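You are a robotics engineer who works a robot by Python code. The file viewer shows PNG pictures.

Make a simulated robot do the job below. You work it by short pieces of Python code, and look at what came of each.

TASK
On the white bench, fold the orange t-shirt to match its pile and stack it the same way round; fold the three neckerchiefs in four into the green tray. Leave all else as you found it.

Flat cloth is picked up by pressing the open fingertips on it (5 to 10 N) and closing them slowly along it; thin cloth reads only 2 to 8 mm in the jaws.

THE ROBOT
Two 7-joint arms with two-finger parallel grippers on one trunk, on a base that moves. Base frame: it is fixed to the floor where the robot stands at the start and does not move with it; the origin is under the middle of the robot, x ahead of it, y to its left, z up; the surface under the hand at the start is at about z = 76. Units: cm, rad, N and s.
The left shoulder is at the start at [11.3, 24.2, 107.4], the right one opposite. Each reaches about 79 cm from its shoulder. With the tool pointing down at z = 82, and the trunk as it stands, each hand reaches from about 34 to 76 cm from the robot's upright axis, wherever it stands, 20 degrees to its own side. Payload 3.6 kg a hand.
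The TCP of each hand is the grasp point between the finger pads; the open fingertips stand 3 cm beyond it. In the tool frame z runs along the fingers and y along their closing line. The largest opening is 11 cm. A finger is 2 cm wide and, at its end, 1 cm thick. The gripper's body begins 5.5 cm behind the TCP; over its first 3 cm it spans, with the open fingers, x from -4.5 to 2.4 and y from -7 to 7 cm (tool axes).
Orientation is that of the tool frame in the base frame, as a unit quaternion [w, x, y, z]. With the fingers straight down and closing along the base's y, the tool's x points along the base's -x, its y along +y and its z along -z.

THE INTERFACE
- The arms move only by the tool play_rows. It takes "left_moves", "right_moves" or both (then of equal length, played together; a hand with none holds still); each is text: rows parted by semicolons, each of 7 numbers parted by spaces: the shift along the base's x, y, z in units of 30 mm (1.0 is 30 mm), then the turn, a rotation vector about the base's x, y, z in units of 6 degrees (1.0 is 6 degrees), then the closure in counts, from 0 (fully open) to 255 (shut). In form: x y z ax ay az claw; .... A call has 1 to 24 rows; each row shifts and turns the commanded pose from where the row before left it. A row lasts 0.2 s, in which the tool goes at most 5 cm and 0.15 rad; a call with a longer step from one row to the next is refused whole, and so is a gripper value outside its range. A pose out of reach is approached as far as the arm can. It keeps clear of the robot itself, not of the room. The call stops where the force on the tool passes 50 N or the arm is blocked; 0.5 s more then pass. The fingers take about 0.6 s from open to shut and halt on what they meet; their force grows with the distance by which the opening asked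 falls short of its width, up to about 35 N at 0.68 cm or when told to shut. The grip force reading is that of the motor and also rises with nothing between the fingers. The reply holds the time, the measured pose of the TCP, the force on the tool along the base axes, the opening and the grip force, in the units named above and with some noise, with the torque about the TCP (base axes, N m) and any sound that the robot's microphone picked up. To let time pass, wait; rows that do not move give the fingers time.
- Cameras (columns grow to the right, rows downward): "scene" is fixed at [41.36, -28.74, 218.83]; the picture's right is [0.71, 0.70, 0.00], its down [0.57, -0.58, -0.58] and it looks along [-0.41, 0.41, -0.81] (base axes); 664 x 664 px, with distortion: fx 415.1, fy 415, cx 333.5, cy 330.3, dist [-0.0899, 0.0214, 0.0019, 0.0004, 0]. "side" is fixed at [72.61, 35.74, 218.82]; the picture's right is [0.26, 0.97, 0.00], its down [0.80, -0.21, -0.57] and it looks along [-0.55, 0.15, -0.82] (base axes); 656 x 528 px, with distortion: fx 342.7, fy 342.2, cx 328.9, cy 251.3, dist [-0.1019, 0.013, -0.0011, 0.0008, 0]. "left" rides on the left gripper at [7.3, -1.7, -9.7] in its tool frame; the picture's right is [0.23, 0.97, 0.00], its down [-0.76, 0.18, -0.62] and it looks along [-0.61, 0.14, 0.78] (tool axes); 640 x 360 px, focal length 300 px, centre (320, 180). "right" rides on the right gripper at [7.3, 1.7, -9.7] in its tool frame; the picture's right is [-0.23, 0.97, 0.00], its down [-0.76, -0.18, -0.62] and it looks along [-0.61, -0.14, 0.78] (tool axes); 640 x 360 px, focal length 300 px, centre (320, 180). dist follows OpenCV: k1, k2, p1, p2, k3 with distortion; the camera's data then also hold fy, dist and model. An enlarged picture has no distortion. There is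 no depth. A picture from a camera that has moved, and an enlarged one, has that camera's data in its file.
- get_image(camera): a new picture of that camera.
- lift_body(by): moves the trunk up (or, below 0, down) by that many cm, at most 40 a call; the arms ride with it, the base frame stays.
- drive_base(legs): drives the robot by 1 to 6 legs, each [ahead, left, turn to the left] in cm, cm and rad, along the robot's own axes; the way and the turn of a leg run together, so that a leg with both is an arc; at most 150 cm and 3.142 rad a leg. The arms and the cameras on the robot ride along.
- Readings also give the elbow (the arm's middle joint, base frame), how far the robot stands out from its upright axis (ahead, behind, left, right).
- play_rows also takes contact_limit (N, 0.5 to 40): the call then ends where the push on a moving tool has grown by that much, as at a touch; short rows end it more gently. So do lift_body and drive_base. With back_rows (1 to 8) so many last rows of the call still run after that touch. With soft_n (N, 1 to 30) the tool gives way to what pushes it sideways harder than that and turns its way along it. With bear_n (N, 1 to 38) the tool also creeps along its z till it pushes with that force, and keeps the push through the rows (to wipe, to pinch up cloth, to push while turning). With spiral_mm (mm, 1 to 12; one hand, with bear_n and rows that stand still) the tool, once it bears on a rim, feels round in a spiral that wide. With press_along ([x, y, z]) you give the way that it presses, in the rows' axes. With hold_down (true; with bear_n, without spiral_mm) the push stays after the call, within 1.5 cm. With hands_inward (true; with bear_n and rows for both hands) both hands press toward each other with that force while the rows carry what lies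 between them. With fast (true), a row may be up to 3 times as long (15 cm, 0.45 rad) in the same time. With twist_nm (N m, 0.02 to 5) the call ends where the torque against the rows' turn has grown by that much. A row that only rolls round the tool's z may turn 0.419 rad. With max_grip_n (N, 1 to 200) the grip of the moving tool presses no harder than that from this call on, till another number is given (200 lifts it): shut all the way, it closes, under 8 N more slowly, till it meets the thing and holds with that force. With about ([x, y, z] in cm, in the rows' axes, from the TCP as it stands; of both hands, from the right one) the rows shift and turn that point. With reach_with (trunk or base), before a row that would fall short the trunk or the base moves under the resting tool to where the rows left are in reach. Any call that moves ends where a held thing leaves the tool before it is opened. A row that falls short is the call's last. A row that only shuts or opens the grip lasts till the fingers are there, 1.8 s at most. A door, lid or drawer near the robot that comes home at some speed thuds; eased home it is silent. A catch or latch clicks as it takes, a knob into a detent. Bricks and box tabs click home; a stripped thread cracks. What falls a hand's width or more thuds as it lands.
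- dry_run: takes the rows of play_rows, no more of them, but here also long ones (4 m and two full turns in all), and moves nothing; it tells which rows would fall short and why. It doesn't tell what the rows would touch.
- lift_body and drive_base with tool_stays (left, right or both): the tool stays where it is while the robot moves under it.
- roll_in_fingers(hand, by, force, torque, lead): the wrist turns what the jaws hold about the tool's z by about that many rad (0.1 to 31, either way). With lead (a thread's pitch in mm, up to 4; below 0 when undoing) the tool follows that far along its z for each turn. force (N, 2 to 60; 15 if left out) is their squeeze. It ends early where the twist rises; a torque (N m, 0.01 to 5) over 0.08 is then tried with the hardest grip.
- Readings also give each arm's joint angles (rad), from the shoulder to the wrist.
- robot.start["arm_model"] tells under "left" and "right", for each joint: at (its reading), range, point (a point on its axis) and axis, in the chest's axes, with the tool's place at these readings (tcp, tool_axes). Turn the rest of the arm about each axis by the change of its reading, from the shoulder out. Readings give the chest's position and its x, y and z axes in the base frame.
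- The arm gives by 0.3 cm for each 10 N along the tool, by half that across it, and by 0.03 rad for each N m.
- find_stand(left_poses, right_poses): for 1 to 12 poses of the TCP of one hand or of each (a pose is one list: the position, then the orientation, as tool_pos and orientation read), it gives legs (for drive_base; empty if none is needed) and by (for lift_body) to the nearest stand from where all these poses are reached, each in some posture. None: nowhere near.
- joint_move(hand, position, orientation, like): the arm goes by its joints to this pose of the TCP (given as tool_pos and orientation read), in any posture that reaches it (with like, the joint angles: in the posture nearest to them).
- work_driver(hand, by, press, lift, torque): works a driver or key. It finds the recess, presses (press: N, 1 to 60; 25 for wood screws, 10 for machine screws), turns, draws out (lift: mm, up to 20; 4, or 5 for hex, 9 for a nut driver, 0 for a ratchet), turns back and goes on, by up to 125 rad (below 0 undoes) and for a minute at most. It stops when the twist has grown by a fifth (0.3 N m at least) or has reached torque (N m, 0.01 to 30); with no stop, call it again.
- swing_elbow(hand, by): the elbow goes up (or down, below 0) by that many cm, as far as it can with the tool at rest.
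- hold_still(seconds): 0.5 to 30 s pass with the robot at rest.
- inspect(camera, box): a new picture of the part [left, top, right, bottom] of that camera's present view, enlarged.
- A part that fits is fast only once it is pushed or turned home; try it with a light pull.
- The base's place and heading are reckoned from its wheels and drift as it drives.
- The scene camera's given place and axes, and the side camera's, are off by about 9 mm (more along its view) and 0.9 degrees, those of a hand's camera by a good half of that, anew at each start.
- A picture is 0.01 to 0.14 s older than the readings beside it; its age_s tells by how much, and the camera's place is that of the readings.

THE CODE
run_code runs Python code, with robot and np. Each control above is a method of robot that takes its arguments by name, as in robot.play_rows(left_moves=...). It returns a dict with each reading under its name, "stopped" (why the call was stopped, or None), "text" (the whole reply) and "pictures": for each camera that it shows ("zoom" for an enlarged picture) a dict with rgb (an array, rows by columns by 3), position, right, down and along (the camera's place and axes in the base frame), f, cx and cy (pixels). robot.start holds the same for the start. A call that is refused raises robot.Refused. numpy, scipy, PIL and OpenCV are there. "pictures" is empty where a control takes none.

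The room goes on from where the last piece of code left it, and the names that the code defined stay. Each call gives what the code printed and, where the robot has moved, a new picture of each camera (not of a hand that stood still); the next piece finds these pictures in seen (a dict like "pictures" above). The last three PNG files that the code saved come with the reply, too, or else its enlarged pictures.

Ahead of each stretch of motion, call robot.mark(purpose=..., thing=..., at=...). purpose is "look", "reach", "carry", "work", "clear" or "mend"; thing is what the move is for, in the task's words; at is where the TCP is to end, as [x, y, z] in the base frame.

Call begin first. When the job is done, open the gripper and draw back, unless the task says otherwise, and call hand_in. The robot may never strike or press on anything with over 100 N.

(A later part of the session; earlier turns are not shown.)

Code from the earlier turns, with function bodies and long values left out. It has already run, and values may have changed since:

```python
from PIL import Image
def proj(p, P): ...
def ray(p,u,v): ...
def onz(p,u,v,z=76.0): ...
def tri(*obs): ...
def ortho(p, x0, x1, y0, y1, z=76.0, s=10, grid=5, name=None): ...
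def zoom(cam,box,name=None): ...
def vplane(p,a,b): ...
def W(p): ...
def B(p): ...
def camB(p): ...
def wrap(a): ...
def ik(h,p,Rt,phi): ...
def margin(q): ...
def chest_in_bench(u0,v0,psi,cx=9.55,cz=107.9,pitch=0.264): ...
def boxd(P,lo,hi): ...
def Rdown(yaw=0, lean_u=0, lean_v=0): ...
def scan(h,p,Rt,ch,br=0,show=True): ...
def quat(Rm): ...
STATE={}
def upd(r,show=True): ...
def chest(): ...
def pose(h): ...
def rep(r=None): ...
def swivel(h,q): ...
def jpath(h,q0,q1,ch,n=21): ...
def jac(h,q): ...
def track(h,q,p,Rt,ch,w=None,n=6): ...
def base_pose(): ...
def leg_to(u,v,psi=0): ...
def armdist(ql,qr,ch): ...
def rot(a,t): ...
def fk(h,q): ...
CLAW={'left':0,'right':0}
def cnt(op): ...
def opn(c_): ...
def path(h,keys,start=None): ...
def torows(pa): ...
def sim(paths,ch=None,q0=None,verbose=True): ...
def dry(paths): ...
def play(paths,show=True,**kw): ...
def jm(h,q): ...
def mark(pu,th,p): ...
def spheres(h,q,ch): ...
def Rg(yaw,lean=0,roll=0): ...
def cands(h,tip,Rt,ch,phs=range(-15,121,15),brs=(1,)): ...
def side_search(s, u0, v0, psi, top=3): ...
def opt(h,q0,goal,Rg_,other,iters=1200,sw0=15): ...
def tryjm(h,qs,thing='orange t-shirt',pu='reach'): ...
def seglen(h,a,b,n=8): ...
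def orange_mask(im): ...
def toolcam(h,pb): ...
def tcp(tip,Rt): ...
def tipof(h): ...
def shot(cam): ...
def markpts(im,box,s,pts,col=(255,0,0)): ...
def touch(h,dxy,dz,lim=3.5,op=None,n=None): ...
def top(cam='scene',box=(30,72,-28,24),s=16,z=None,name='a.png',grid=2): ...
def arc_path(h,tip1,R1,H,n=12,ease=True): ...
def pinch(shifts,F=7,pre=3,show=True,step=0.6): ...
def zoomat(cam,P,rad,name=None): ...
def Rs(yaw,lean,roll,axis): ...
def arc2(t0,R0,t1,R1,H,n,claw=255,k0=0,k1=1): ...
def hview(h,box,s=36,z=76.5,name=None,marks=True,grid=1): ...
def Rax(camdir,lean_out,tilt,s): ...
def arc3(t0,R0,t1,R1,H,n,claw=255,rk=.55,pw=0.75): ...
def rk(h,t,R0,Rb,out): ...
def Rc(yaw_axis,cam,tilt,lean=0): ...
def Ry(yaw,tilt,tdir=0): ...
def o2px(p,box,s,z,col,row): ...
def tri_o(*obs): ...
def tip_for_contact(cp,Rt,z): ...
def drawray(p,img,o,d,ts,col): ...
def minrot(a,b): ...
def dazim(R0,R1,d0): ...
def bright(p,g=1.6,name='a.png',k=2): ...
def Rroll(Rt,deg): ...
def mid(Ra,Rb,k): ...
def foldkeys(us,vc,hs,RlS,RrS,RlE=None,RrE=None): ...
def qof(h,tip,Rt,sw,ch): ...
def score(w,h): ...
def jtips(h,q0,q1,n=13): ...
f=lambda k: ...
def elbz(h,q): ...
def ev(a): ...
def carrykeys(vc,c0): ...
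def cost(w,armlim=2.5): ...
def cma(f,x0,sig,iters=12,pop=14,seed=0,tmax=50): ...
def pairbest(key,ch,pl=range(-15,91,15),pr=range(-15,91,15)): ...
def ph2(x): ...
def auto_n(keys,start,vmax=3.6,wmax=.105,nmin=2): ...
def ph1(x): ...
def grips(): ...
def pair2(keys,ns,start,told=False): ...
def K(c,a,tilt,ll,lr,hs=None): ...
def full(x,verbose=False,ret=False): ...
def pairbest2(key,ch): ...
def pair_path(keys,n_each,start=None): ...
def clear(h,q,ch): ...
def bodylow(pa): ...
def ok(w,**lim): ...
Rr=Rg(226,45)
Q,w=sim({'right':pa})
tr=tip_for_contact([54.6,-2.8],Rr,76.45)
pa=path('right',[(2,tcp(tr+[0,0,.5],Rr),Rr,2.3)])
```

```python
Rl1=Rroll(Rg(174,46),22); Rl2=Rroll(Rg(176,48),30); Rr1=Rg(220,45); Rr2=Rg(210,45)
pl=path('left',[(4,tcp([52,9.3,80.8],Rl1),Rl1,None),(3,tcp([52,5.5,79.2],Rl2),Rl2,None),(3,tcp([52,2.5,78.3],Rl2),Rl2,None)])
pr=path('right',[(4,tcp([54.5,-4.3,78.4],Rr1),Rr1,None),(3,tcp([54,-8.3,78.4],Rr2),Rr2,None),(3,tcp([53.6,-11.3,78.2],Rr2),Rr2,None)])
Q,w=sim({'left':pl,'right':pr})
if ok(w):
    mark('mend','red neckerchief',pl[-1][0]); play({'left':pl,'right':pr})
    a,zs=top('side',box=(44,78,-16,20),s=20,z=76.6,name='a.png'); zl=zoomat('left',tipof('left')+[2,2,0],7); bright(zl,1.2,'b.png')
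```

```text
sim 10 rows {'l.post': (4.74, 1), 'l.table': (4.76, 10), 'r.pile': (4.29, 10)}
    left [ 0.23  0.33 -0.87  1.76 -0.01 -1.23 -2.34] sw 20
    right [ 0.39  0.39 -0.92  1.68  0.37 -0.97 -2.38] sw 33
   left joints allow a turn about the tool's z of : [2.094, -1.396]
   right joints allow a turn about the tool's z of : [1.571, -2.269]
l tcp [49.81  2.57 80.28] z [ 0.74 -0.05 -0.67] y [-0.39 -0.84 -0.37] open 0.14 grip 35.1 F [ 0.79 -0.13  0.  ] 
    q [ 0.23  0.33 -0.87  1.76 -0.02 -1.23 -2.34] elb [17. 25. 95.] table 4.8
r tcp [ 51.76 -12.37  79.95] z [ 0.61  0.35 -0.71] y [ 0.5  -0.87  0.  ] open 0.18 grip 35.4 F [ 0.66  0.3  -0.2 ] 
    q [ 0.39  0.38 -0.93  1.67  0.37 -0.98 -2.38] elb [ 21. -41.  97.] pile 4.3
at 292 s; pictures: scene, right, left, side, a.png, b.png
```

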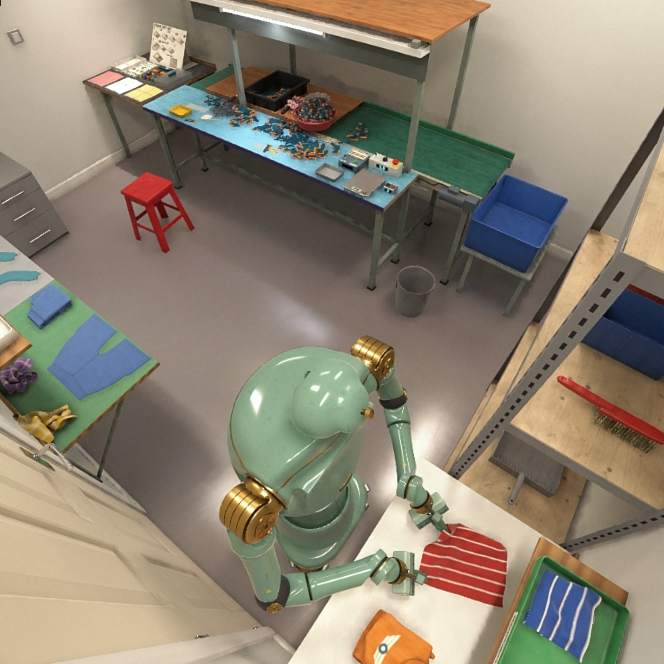

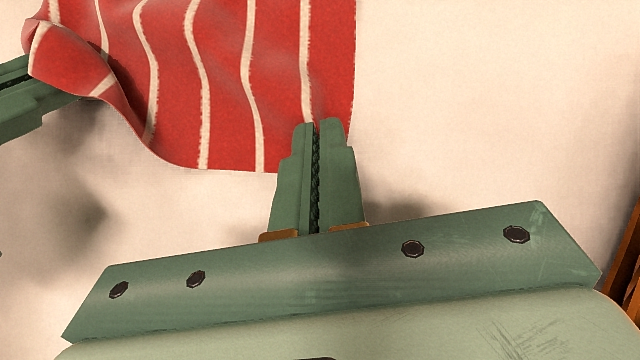

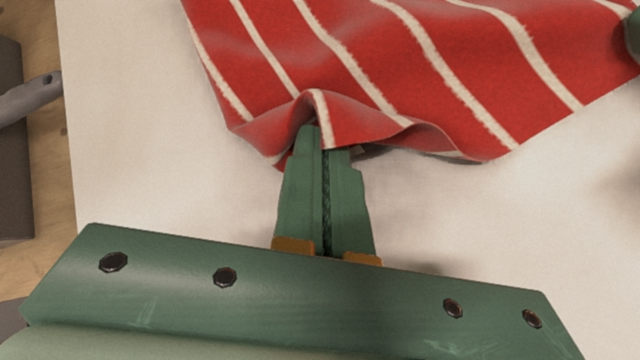

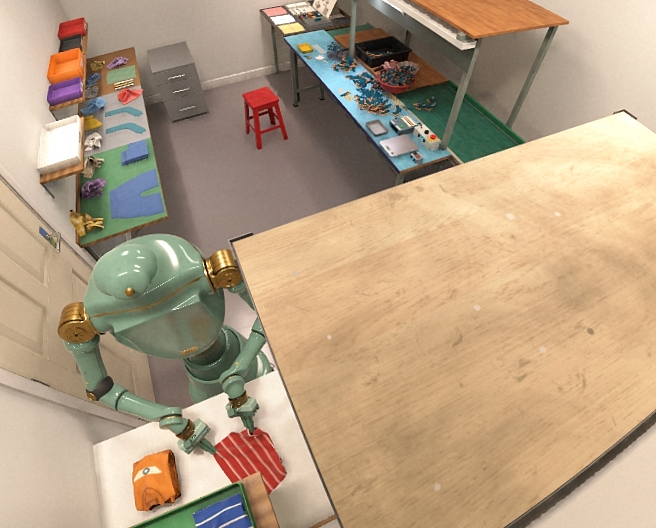

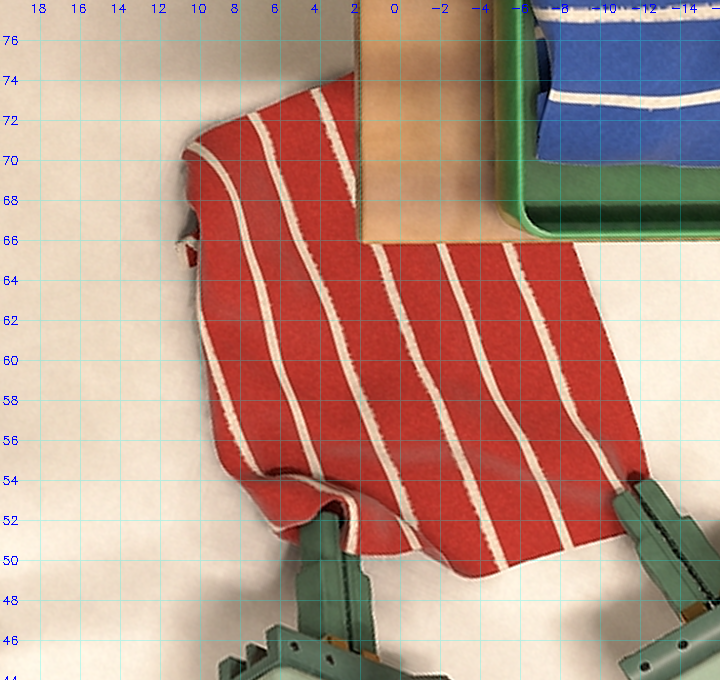

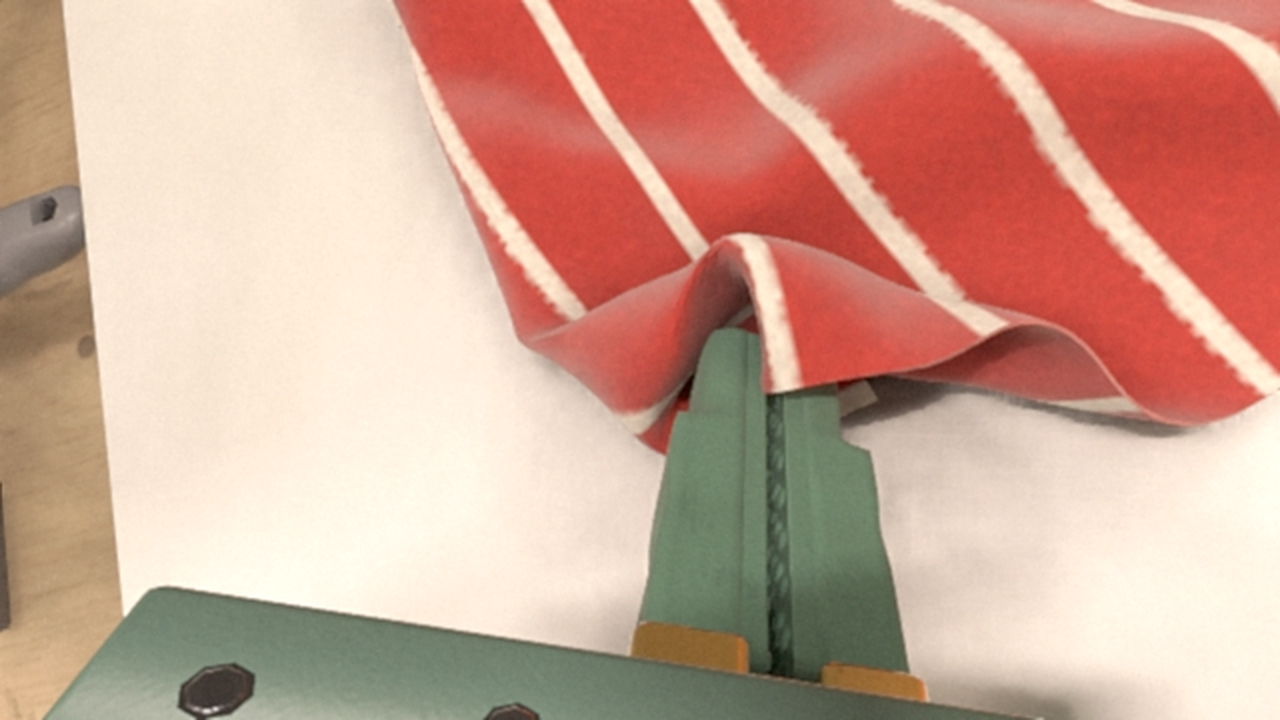

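```python
ch=chest()
for tilt,lean in[(45,30),(55,30),(45,15),(60,15)]:
    Rl=Rc(0,-1,tilt,lean)
    for t in([52,6.5,103],[67,6.5,88],[54,6.5,79.5]):
        out=[]
        for ph in range(0,91,15):
            q=qof('left',np.array(t,float),Rl,ph,ch)
            if q is None: continue
            d=clear('left',q,ch); k=min(d,key=d.get); out.append((ph,round(float(margin(q)),2),round(float(q[6]),1),k,round(float(d[k]),1)))
        print(tilt,lean,t,[o for o in out if o[1]>.05])
```

```text
45 30 [52, 6.5, 103] []
45 30 [67, 6.5, 88] [(0, 0.17, 2.8, 'torso', 0.0), (45, 0.07, -2.9, 'post', 5.4), (60, 0.22, -2.8, 'post', 3.1), (75, 0.35, -2.7, 'post', 1.4), (90, 0.44, -2.6, 'post', 0.6)]
45 30 [54, 6.5, 79.5] [(30, 0.26, -2.7, 'table', 4.0), (45, 0.48, -2.5, 'table', 4.0), (60, 0.63, -2.3, 'table', 4.0), (75, 0.6, -2.2, 'post', 3.1), (90, 0.47, -2.1, 'post', 1.5)]
55 30 [52, 6.5, 103] [(0, 0.06, 2.9, 'torso', -0.8), (15, 0.09, -2.8, 'torso', 2.9)]
55 30 [67, 6.5, 88] [(0, 0.06, 2.9, 'torso', -0.3), (45, 0.18, -2.8, 'post', 5.6), (60, 0.35, -2.6, 'post', 3.7), (75, 0.5, -2.5, 'post', 1.8), (90, 0.52, -2.4, 'post', 0.8)]
55 30 [54, 6.5, 79.5] [(15, 0.17, -2.8, 'table', 2.3), (30, 0.39, -2.6, 'table', 2.3), (45, 0.61, -2.4, 'table', 2.3), (60, 0.62, -2.2, 'table', 2.3), (75, 0.58, -2.0, 'table', 2.3), (90, 0.4, -1.9, 'table', 2.3)]
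45 15 [52, 6.5, 103] [(0, 0.11, 2.9, 'torso', -0.1), (75, 0.24, -2.0, 'post', -0.6), (90, 0.28, -2.0, 'post', -1.6)]
45 15 [67, 6.5, 88] [(0, 0.29, 2.6, 'torso', 0.7), (15, 0.24, 2.8, 'torso', 3.6), (75, 0.19, -2.8, 'post', -2.0), (90, 0.33, -2.7, 'post', -2.0)]
45 15 [54, 6.5, 79.5] [(0, 0.19, 2.8, 'torso', 1.4), (45, 0.22, -2.8, 'table', 4.8), (60, 0.44, -2.6, 'table', 4.8), (75, 0.63, -2.4, 'post', 2.3), (90, 0.5, -2.2, 'post', 0.5)]
60 15 [52, 6.5, 103] [(0, 0.23, 2.7, 'torso', 0.5), (30, 0.17, -2.8, 'torso', 6.2), (45, 0.17, -2.4, 'post', 6.2), (75, 0.09, -1.8, 'post', 0.8), (90, 0.23, -1.7, 'rackshelf', -1.0)]
60 15 [67, 6.5, 88] [(0, 0.32, 2.7, 'torso', 0.5), (15, 0.11, 2.9, 'torso', 3.4), (60, 0.23, -2.8, 'post', 1.3), (75, 0.42, -2.6, 'post', -0.8), (90, 0.6, -2.4, 'post', -1.6)]
60 15 [54, 6.5, 79.5] [(30, 0.21, -2.8, 'table', 2.0), (45, 0.44, -2.6, 'table', 2.0), (60, 0.67, -2.3, 'table', 2.0), (75, 0.63, -2.1, 'table', 2.0), (90, 0.39, -1.9, 'table', 2.0)]
at 292 s; pictures: none, as the robot has not moved
```

```python
DEP={'left':0.,'right':0.}; LOFF=np.array([0,-1.1,0]); G=grips(); print(G[:2])
def liftkeys(x):
    sl,sr,y1,l1,r1,y2,l2,r2,u1,v1,u2,v2,ue,ve,yl,ll=x
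    Rl0=G[2]; RlE=Rg(yl,ll); RrE=Rg(118,15,38)
    def key(tr,d,L_,Rl_,Rr_):
        d=np.array(d,float)/np.linalg.norm(d); return (np.array(tr)+d*L_/2,d,L_/2,Rl_,Rr_)
    return [key([u1,v1,90],[-.1,.92,-.38],15.8,mid(Rl0,RlE,.35),Rg(y1,l1,r1)),key([u2,v2,104],[-.15,.55,-.83],15.8,mid(Rl0,RlE,.7),Rg(y2,l2,r2)),key([ue,ve,116],[-.15,.1,-1],16.3,RlE,RrE)]
def f(x,verbose=False,ret=False):
    keys=liftkeys(x); ns=auto_n(keys,G); pp=pair2(keys,ns,G)
    q0={'left':qof('left',G[0],G[2],x[0],ch),'right':qof('right',G[1],G[3],x[1],ch)}
    Q,w=sim(pp,q0=q0,verbose=verbose)
    if ret: return keys,ns,pp,w
    w=dict(w); w['r.camarm']=(w['r.camarm'][0]+.4,0)
    return cost(w)+.0005*((x[0]-20)**2+(x[1]-33)**2)+max(0,x[12]-58)**2+.003*(x[14]-176)**2+.003*(x[15]-70)**2+.004*sum(ns)
x0=[25,60,180,35,15,145,22,32,55,-11,56,-6,57,0,176,70]; sg=[10,12,15,8,10,15,8,8,2,2,2,2,1,2,3,4]
b,m,s=cma(f,x0,sg,iters=25,pop=16,tmax=55); print(b[0],b[1].round(1)); keys,ns,pp,w=f(b[1],True,True); print(ns)
```

```text
(array([52.04,  3.52, 78.28]), array([ 53.59, -11.33,  77.81]))
0.09132145470859353 [ 18.2  31.6 210.5  22.3  29.7 162.9   5.1  29.8  59.5  -8.3  54.1  -5.6  57.9   0.1 175.8  70.2]
sim 22 rows {'l.table': (4.6, 1), 'l.torso': (2.32, 22), 'r.shelf': (3.82, 7), 'r.camarm': (3.18, 22), 'r.pile': (3.98, 1)}
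    left [ 0.17  0.13 -0.63  2.18 -0.14 -1.31 -2.18] sw 4
    right [ 1.61  0.12 -1.11  1.33  2.05 -1.88 -0.24] sw 63
[5, 9, 8]
at 292 s; pictures: none, as the robot has not moved
```

```python
Q,w=sim(pp); pt=pair2(keys,ns,G,told=True)
if ok(w):
    mark('mend','red neckerchief',pt['right'][-1][0]); r=play(pt); upd(robot.hold_still(seconds=.6),False)
    zl=zoomat('left',tipof('left')+[0,0,-2],6); bright(zl,1.4,'a.png'); zs=zoomat('scene',[55,1,96],9); bright(zs,1.2,'b.png',1); zd=zoomat('side',[55,1,98],10); bright(zd,1.1,'c.png',1)
```

```text
sim 22 rows {'l.table': (4.6, 1), 'l.torso': (3.4, 22), 'r.shelf': (3.82, 7), 'r.camarm': (3.23, 22), 'r.pile': (3.98, 1)}
    left [ 0.2   0.17 -0.66  2.18 -0.12 -1.35 -2.12] sw 7
    right [ 1.63  0.13 -1.13  1.33  2.06 -1.86 -0.25] sw 64
   left joints allow a turn about the tool's z of : [2.967, -0.698]
   right joints allow a turn about the tool's z of : [3.84, -2.967]
l tcp [ 52.76   0.84 100.94] z [ 0.94 -0.07 -0.34] y [-0.07 -1.    0.  ] open 0.14 grip 35.1 F [ 0.75  0.28 -0.3 ] 
    q [ 0.2   0.14 -0.67  2.16 -0.14 -1.35 -2.13] elb [16. 20. 94.] torso 2.5
r tcp [ 57.56  -1.19 118.71] z [ 0.13  0.42 -0.9 ] y [-0.88 -0.37 -0.29] open 0.18 grip 34.8 F [ 0.13  0.18 -0.1 ] 
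    q [ 1.64  0.14 -1.15  1.34  2.07 -1.84 -0.26] elb [ 42. -33. 125.] camarm 3.3
at 299 s; pictures: scene, right, left, side, a.png, b.png, c.png
```

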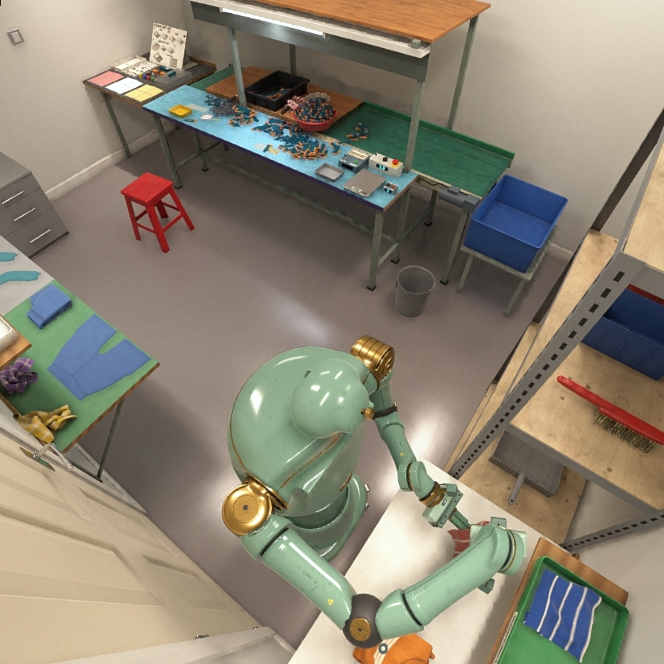

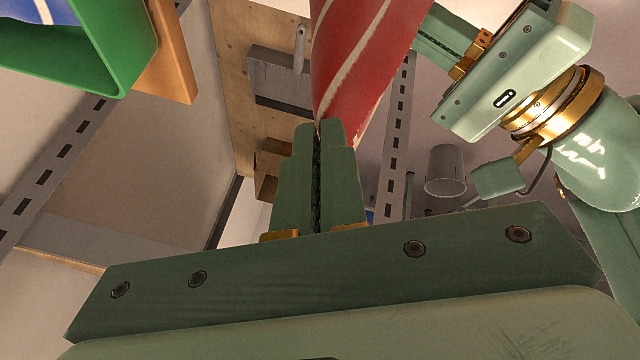

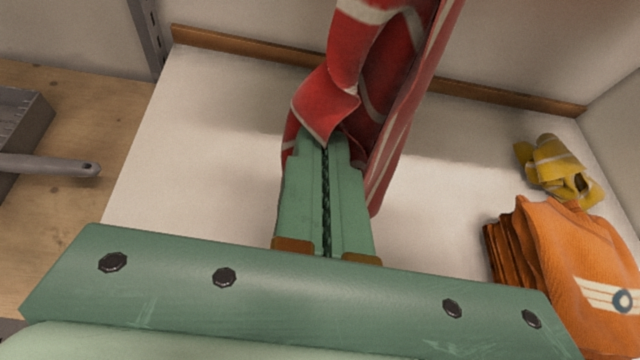

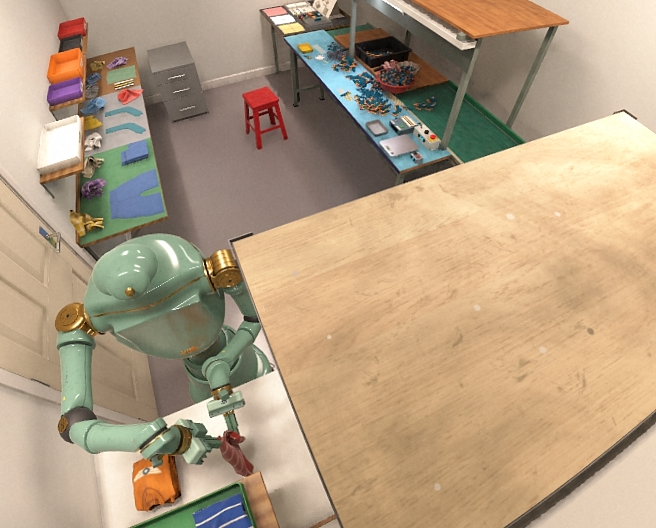

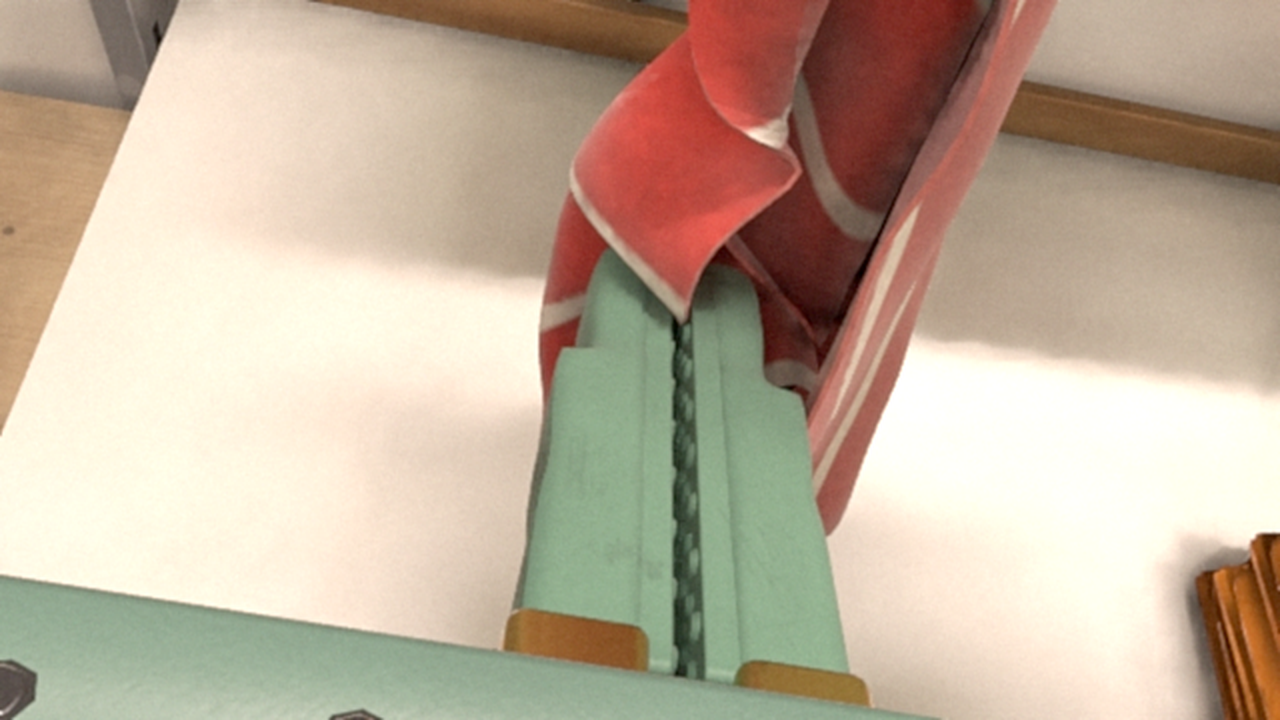

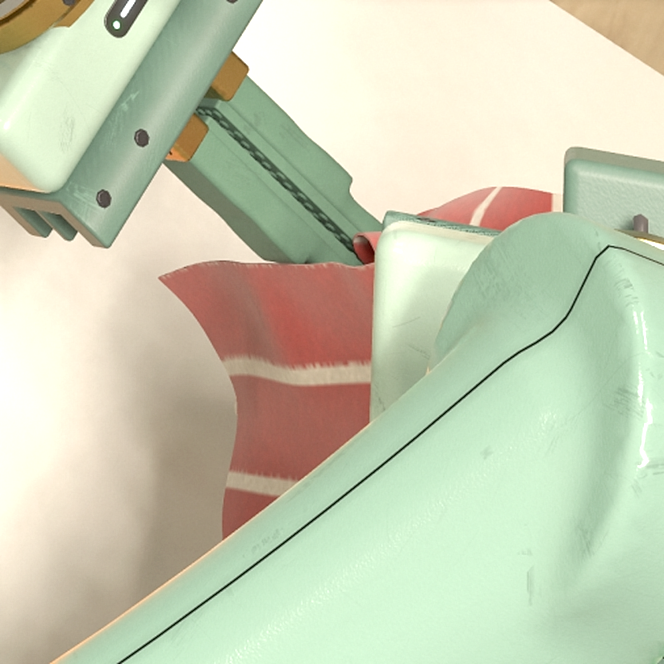

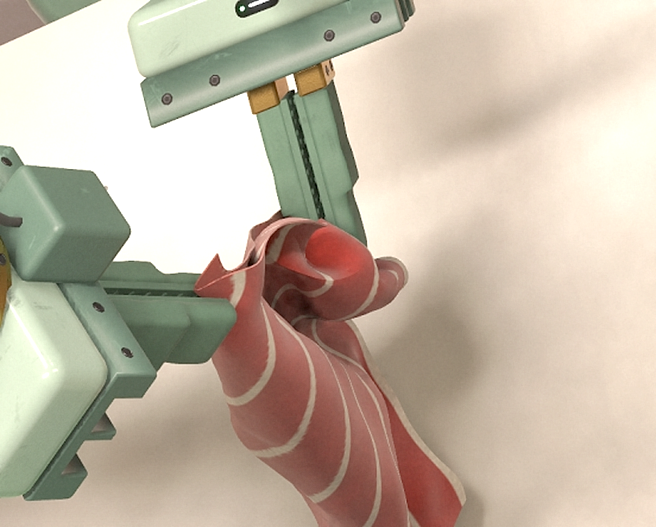

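```python
import inspect as _i
rep()
pl=shot('left'); pr=shot('right')
bright(pl,1.3,'l.png',2)
zs=zoomat('scene',[55,0,103],18,'s.png'); zd=zoomat('side',[55,0,103],18,'d.png')
```

```text
l tcp [ 52.67   0.81 100.96] z [ 0.94 -0.07 -0.34] y [-0.08 -1.    0.  ] open 0.14 grip 34.7 F [ 0.77  0.38 -0.3 ] 
    q [ 0.2   0.14 -0.67  2.16 -0.14 -1.35 -2.13] elb [16. 20. 94.] torso 2.5
r tcp [ 57.56  -1.22 118.68] z [ 0.13  0.42 -0.9 ] y [-0.88 -0.37 -0.29] open 0.18 grip 35.7 F [ 0.53  0.12 -0.1 ] 
    q [ 1.64  0.14 -1.15  1.34  2.06 -1.84 -0.26] elb [ 42. -33. 125.] camarm 3.3
at 299 s; pictures: l.png, s.png, d.png
```

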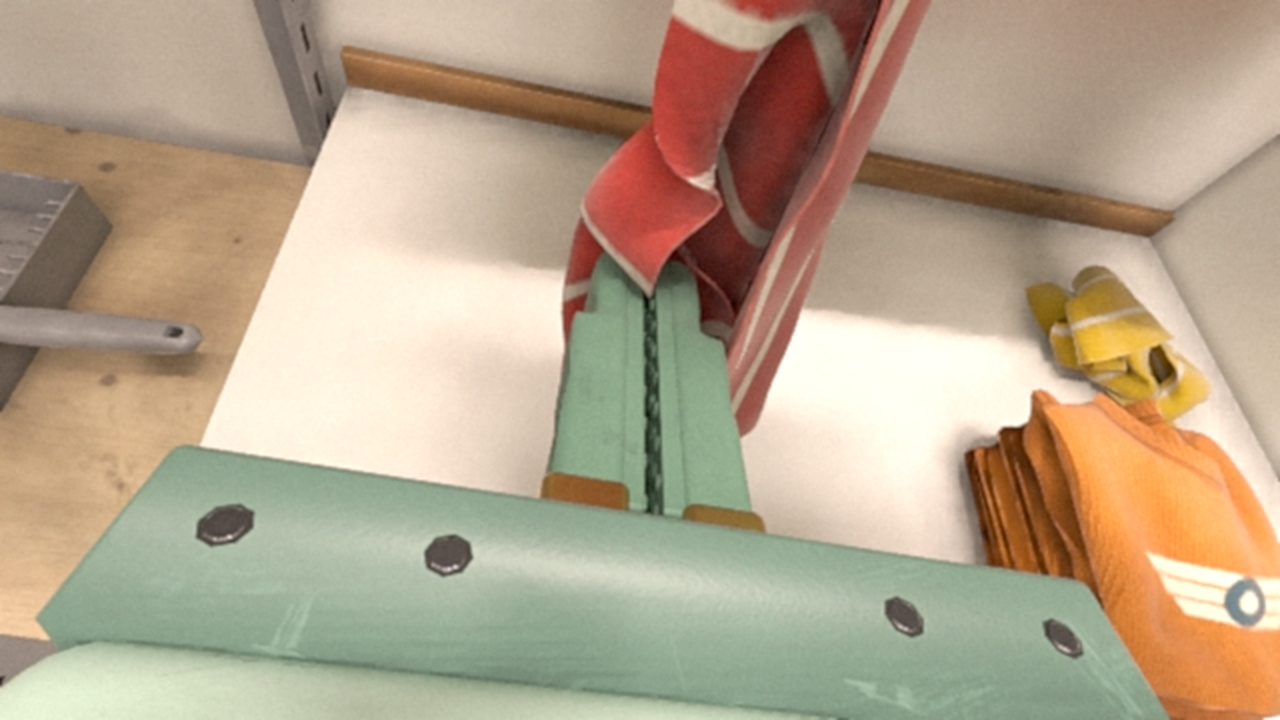

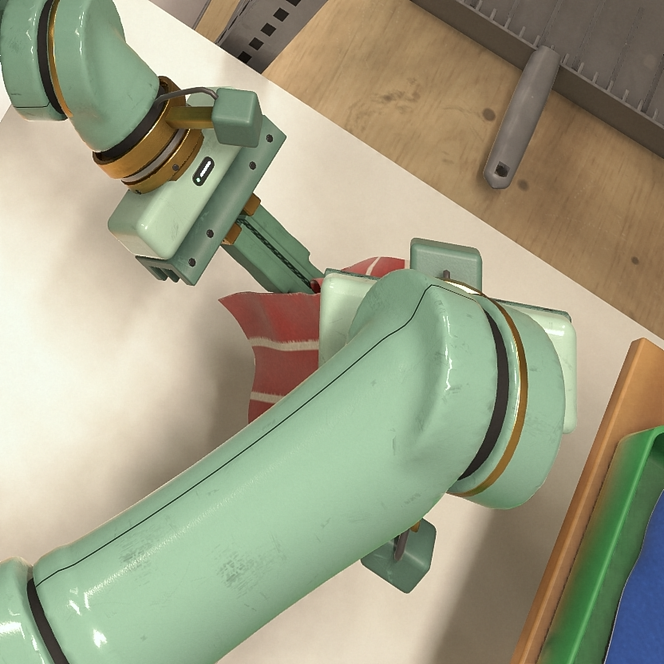

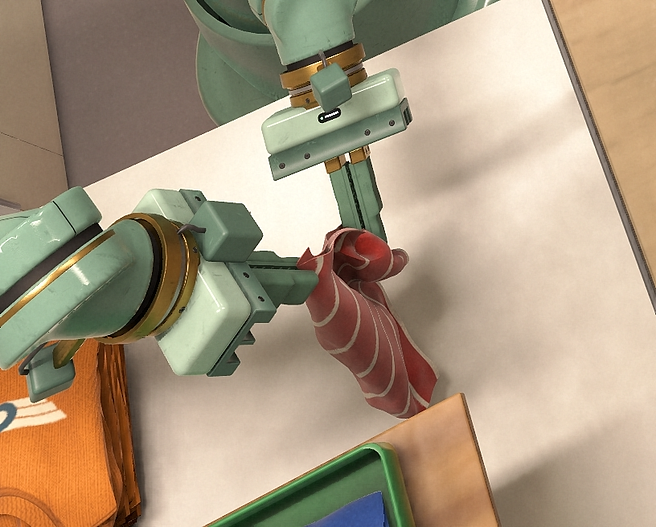

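```python
zl=camB(zoom('left',[220,40,440,230],'l.png'))
zd=zoomat('side',[56,1,100],8,'d.png')
bright(pr,1.4,'r.png',2)
print(tipof('left'),tipof('right'))
```

```text
[55.48  0.59 99.93] [ 57.94   0.03 115.98]
at 299 s; pictures: l.png, d.png, r.png
```

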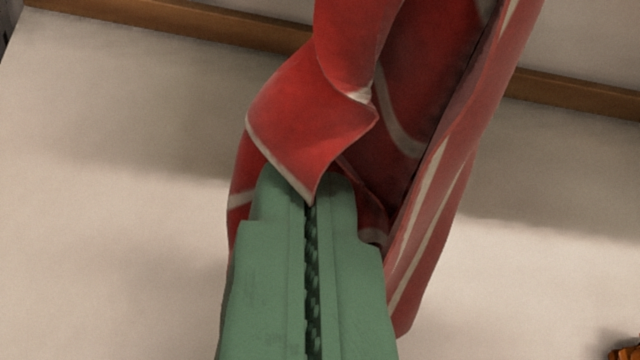

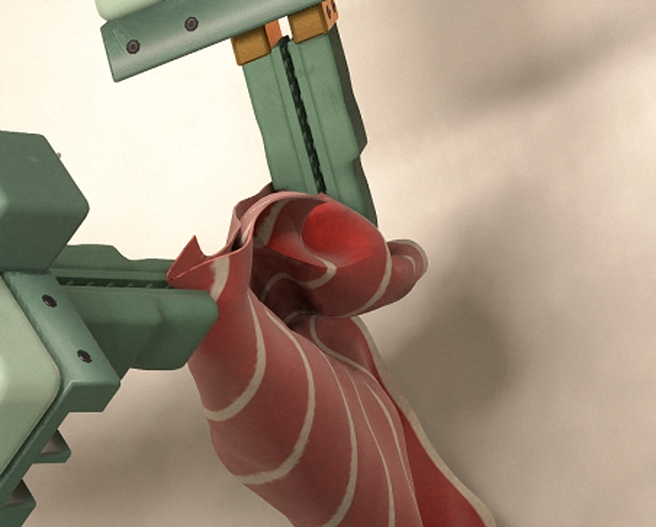

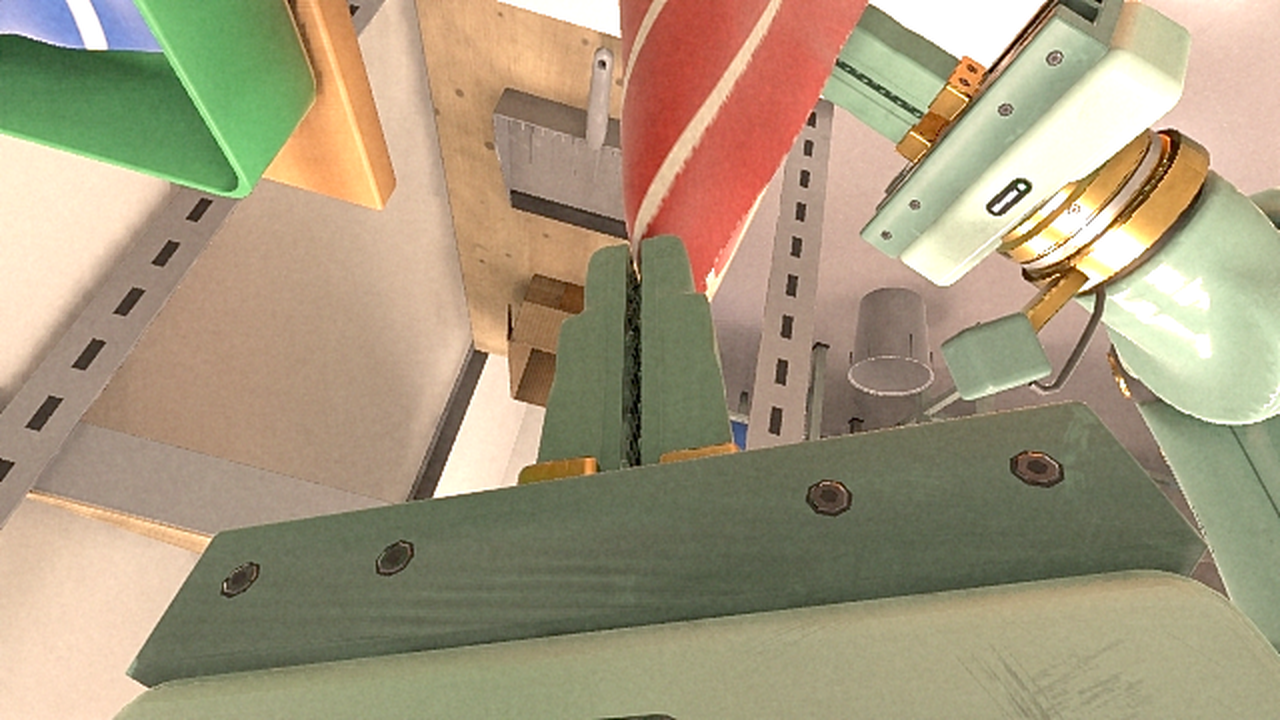

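```python
p0,R0=pose('left'); t0=tipof('left')
R1=Rg(177,68)
pa=path('left',[(3,p0+[0.7,0,0],None,2.6),(5,tcp(t0+[0.3,0.3,-6.0],R1),R1,2.8)])
Q,w=sim({'left':pa}); print(ok(w), w.get('l.torso'), w.get('l.table'))
```

```text
sim 8 rows {'l.torso': (2.65, 8)}
    left [ 0.16  0.17 -0.69  2.02 -0.26 -1.21 -2.03] sw 5
True (2.65, 8) (16.75, 8)
at 299 s; pictures: none, as the robot has not moved
```

```python
mark('mend','red neckerchief',pa[-1][0])
r=play({'left':pa})
pl=shot('left'); bright(pl,1.3,'l.png',2)
zd=zoomat('side',[56,1,96],11,'d.png'); zs=zoomat('scene',[55,1,96],11,'s.png')
```

```text
left joints allow a turn about the tool's z of : [2.967, -0.698]
l tcp [52.95  1.07 95.05] z [ 0.93 -0.05 -0.37] y [-0.05 -1.   -0.  ] open 2.56 grip 0.1 F [0.94 0.15 0.  ] 
    q [ 0.16  0.17 -0.7   2.02 -0.26 -1.22 -2.02] elb [15. 21. 94.] torso 2.8
r tcp [ 57.56  -1.21 118.69] z [ 0.13  0.42 -0.9 ] y [-0.88 -0.37 -0.29] open 0.18 grip 35.1 F [ 0.39 -0.06  0.  ] 
    q [ 1.64  0.14 -1.15  1.34  2.06 -1.84 -0.26] elb [ 42. -33. 125.] camarm 3.3
at 304 s; pictures: scene, left, side, l.png, d.png, s.png
```

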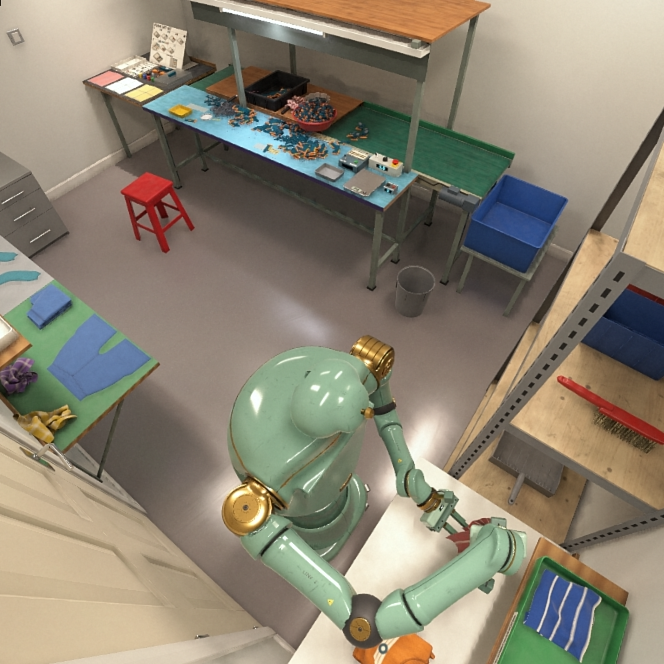

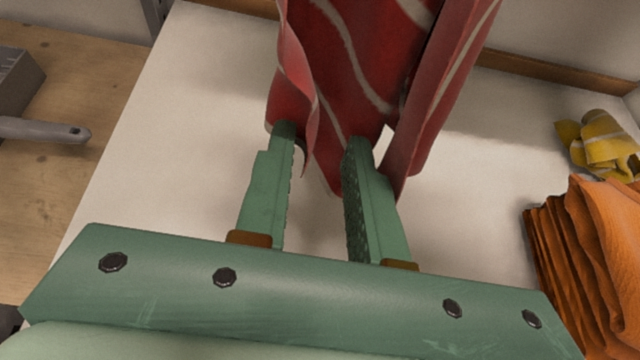

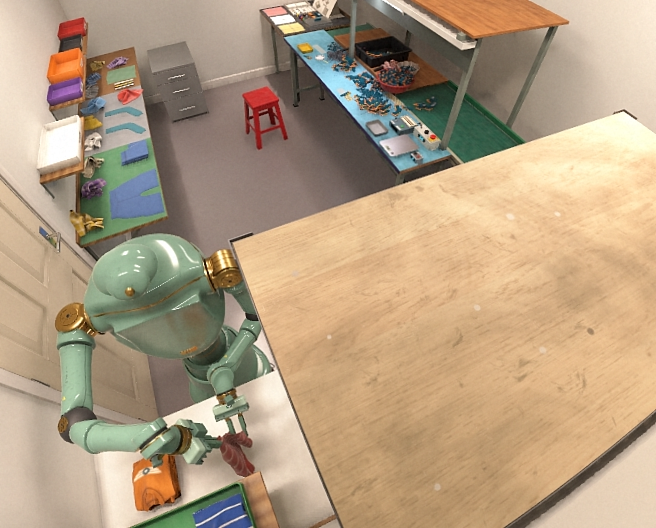

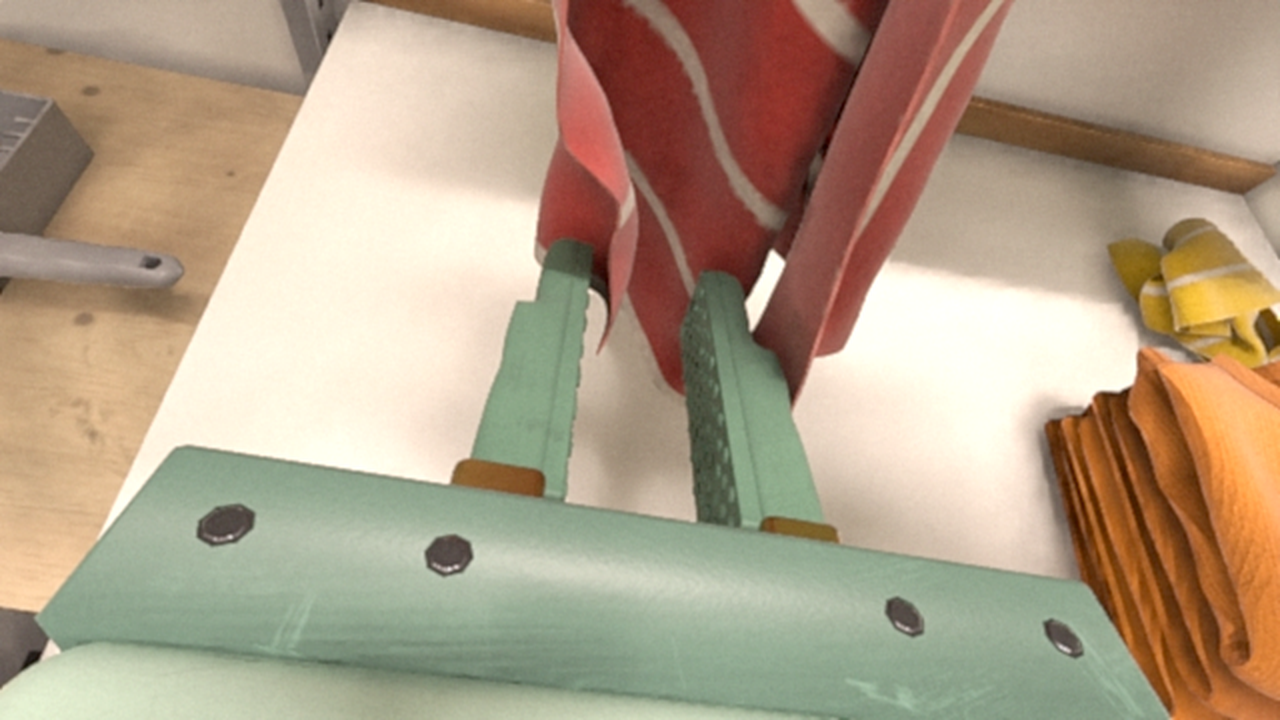

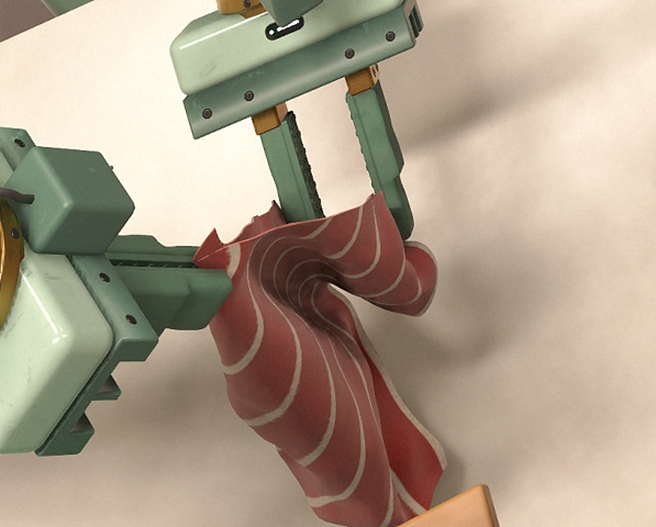

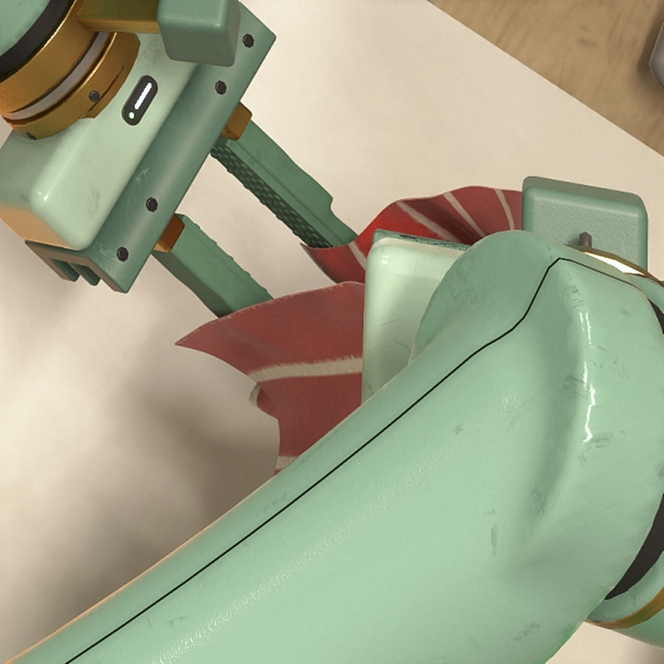

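```python
zl=camB(zoom('left',[240,90,400,210],'l.png'))
print(zl['rgb'].shape)
X,e=tri((pl,300,176.5),(zs,301,244)); print(X,e)
p0,R0=pose('left'); t0=tipof('left'); print('tip',t0,'in tool',R0.T@(X-t0))
for dx in(-1,1):
  for dy in (-1,1):
    P=t0+R0[:,0]*dx+R0[:,1]*dy*STATE['left_opening']/2
    print(dx,dy,P,proj(zs,P),proj(pl,P)*2,proj(zd,P))
zs2=zoomat('scene',[55,1,94],5,'s.png')
```

```text
(360, 640, 3)
[52.82  2.32 95.66] [0.51, 0.51]
tip [55.73  0.93 93.93] in tool [ 0.48 -1.24 -3.4 ]
-1 -1 [55.42  2.23 93.01] [332.71 308.11] [582.39 298.77] [365.82 244.74]
-1 1 [55.29 -0.32 93.  ] [299.41 368.57] [680.63 317.73] [314.81 266.23]
1 -1 [56.16  2.19 94.87] [364.59 313.73] [596.96 227.43] [360.72 257.32]
1 1 [56.03 -0.37 94.85] [331.08 375.21] [703.21 249.84] [308.77 279.26]
at 304 s; pictures: l.png, s.png
```

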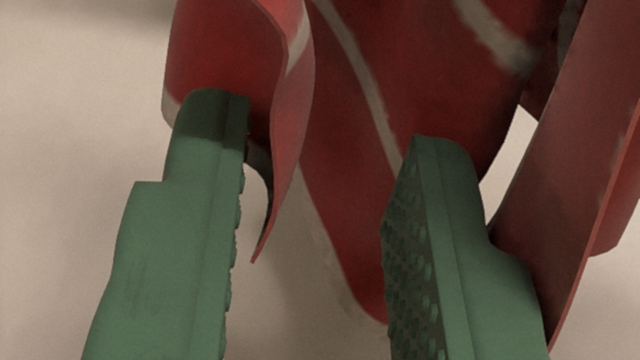

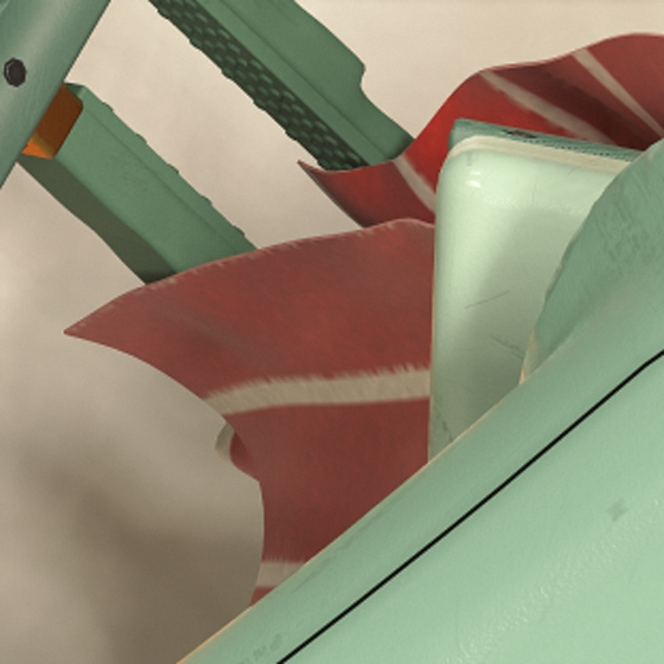

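```python
from PIL import ImageDraw
def overlay(zp,h,off,name):
    im=Image.fromarray(zp['rgb'].copy()); d=ImageDraw.Draw(im); t=tipof(h)-np.array(off); Rt=pose(h)[1]; o=STATE[h+'_opening']/2
    for sy in(-1,1):
        pts=[t+Rt@np.array([x,sy*o,z]) for x,z in[(-1,-7),(-1,0),(1,0),(1,-7)]]
        d.line([tuple(proj(zp,P)) for P in pts],fill=(255,255,0),width=1)
    im.save(name)
overlay(zs,'left',(0,-1.1,0),'s.png'); overlay(zl,'left',(0,0,0),'l.png')
for off in [(0,-1.1,0),(0,-1.4,0),(0.3,-1.4,0)]:
    z2=dict(zs2); z2['position']=zs2['position']+np.array(off)
    X,e=tri((zl,253,263),(z2,298,161)); print(off,X,e,R0.T@(X-t0))
```

```text
(0, -1.1, 0) [53.36  1.86 93.83] [0.03, 0.03] [-0.99 -0.81 -2.2 ]
(0, -1.4, 0) [53.48  1.76 93.47] [0.14, 0.14] [-1.28 -0.71 -1.95]
(0.3, -1.4, 0) [53.76  1.78 93.12] [0.04, 0.04] [-1.5  -0.75 -1.56]
at 304 s; pictures: s.png, l.png
```

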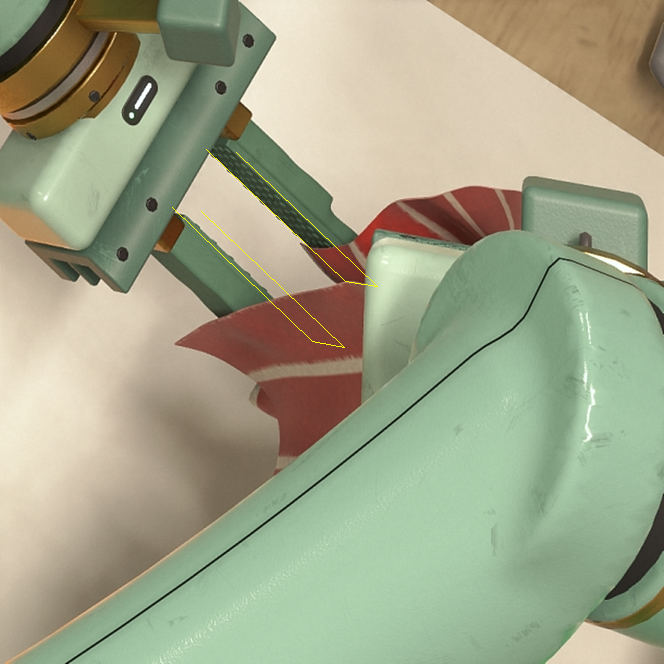

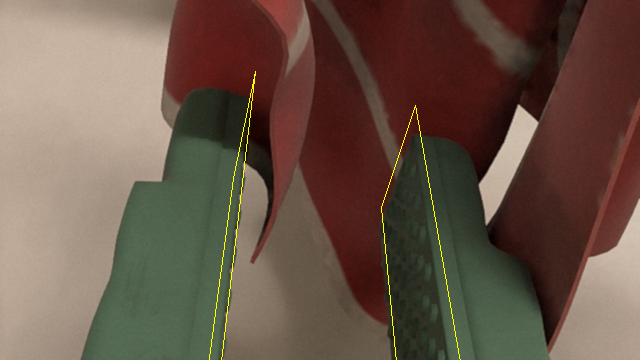

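```python
p0,R0=pose('left')
mark('reach','red neckerchief',p0+[0,0.6,-0.1])
pa=[(p0,R0,CLAW['left']),(p0+[0,0.3,-0.05],R0,cnt(1.8)),(p0+[0,0.55,-0.1],R0,cnt(1.3)),(p0+[0,0.6,-0.1],R0,255),(p0+[0,0.6,-0.1],R0,255),(p0+[0,0.6,-0.1],R0,255)]
r=play({'left':pa})
pl=shot('left'); bright(pl,1.3,'l.png',2)
zs=zoomat('scene',[55,1,96],9,'s.png')
```

```text
left_mean force : [0.77, 0.18, -0.15]
   right_mean force : [0.38, 0.13, -0.19]
   left joints allow a turn about the tool's z of : [2.967, -0.698]
l tcp [52.98  1.69 94.9 ] z [ 0.93 -0.05 -0.38] y [-0.05 -1.   -0.  ] open 0.2 grip 3.4 F [ 0.81 -0.03  0.  ] 
    q [ 0.16  0.19 -0.69  2.03 -0.25 -1.21 -2.03] elb [15. 21. 94.] torso 3.2
r tcp [ 57.56  -1.22 118.68] z [ 0.13  0.42 -0.9 ] y [-0.88 -0.37 -0.29] open 0.18 grip 35.2 F [ 0.31  0.05 -0.2 ] 
    q [ 1.64  0.14 -1.15  1.34  2.06 -1.84 -0.26] elb [ 42. -33. 125.] camarm 3.3
at 310 s; pictures: scene, left, side, l.png, s.png
```

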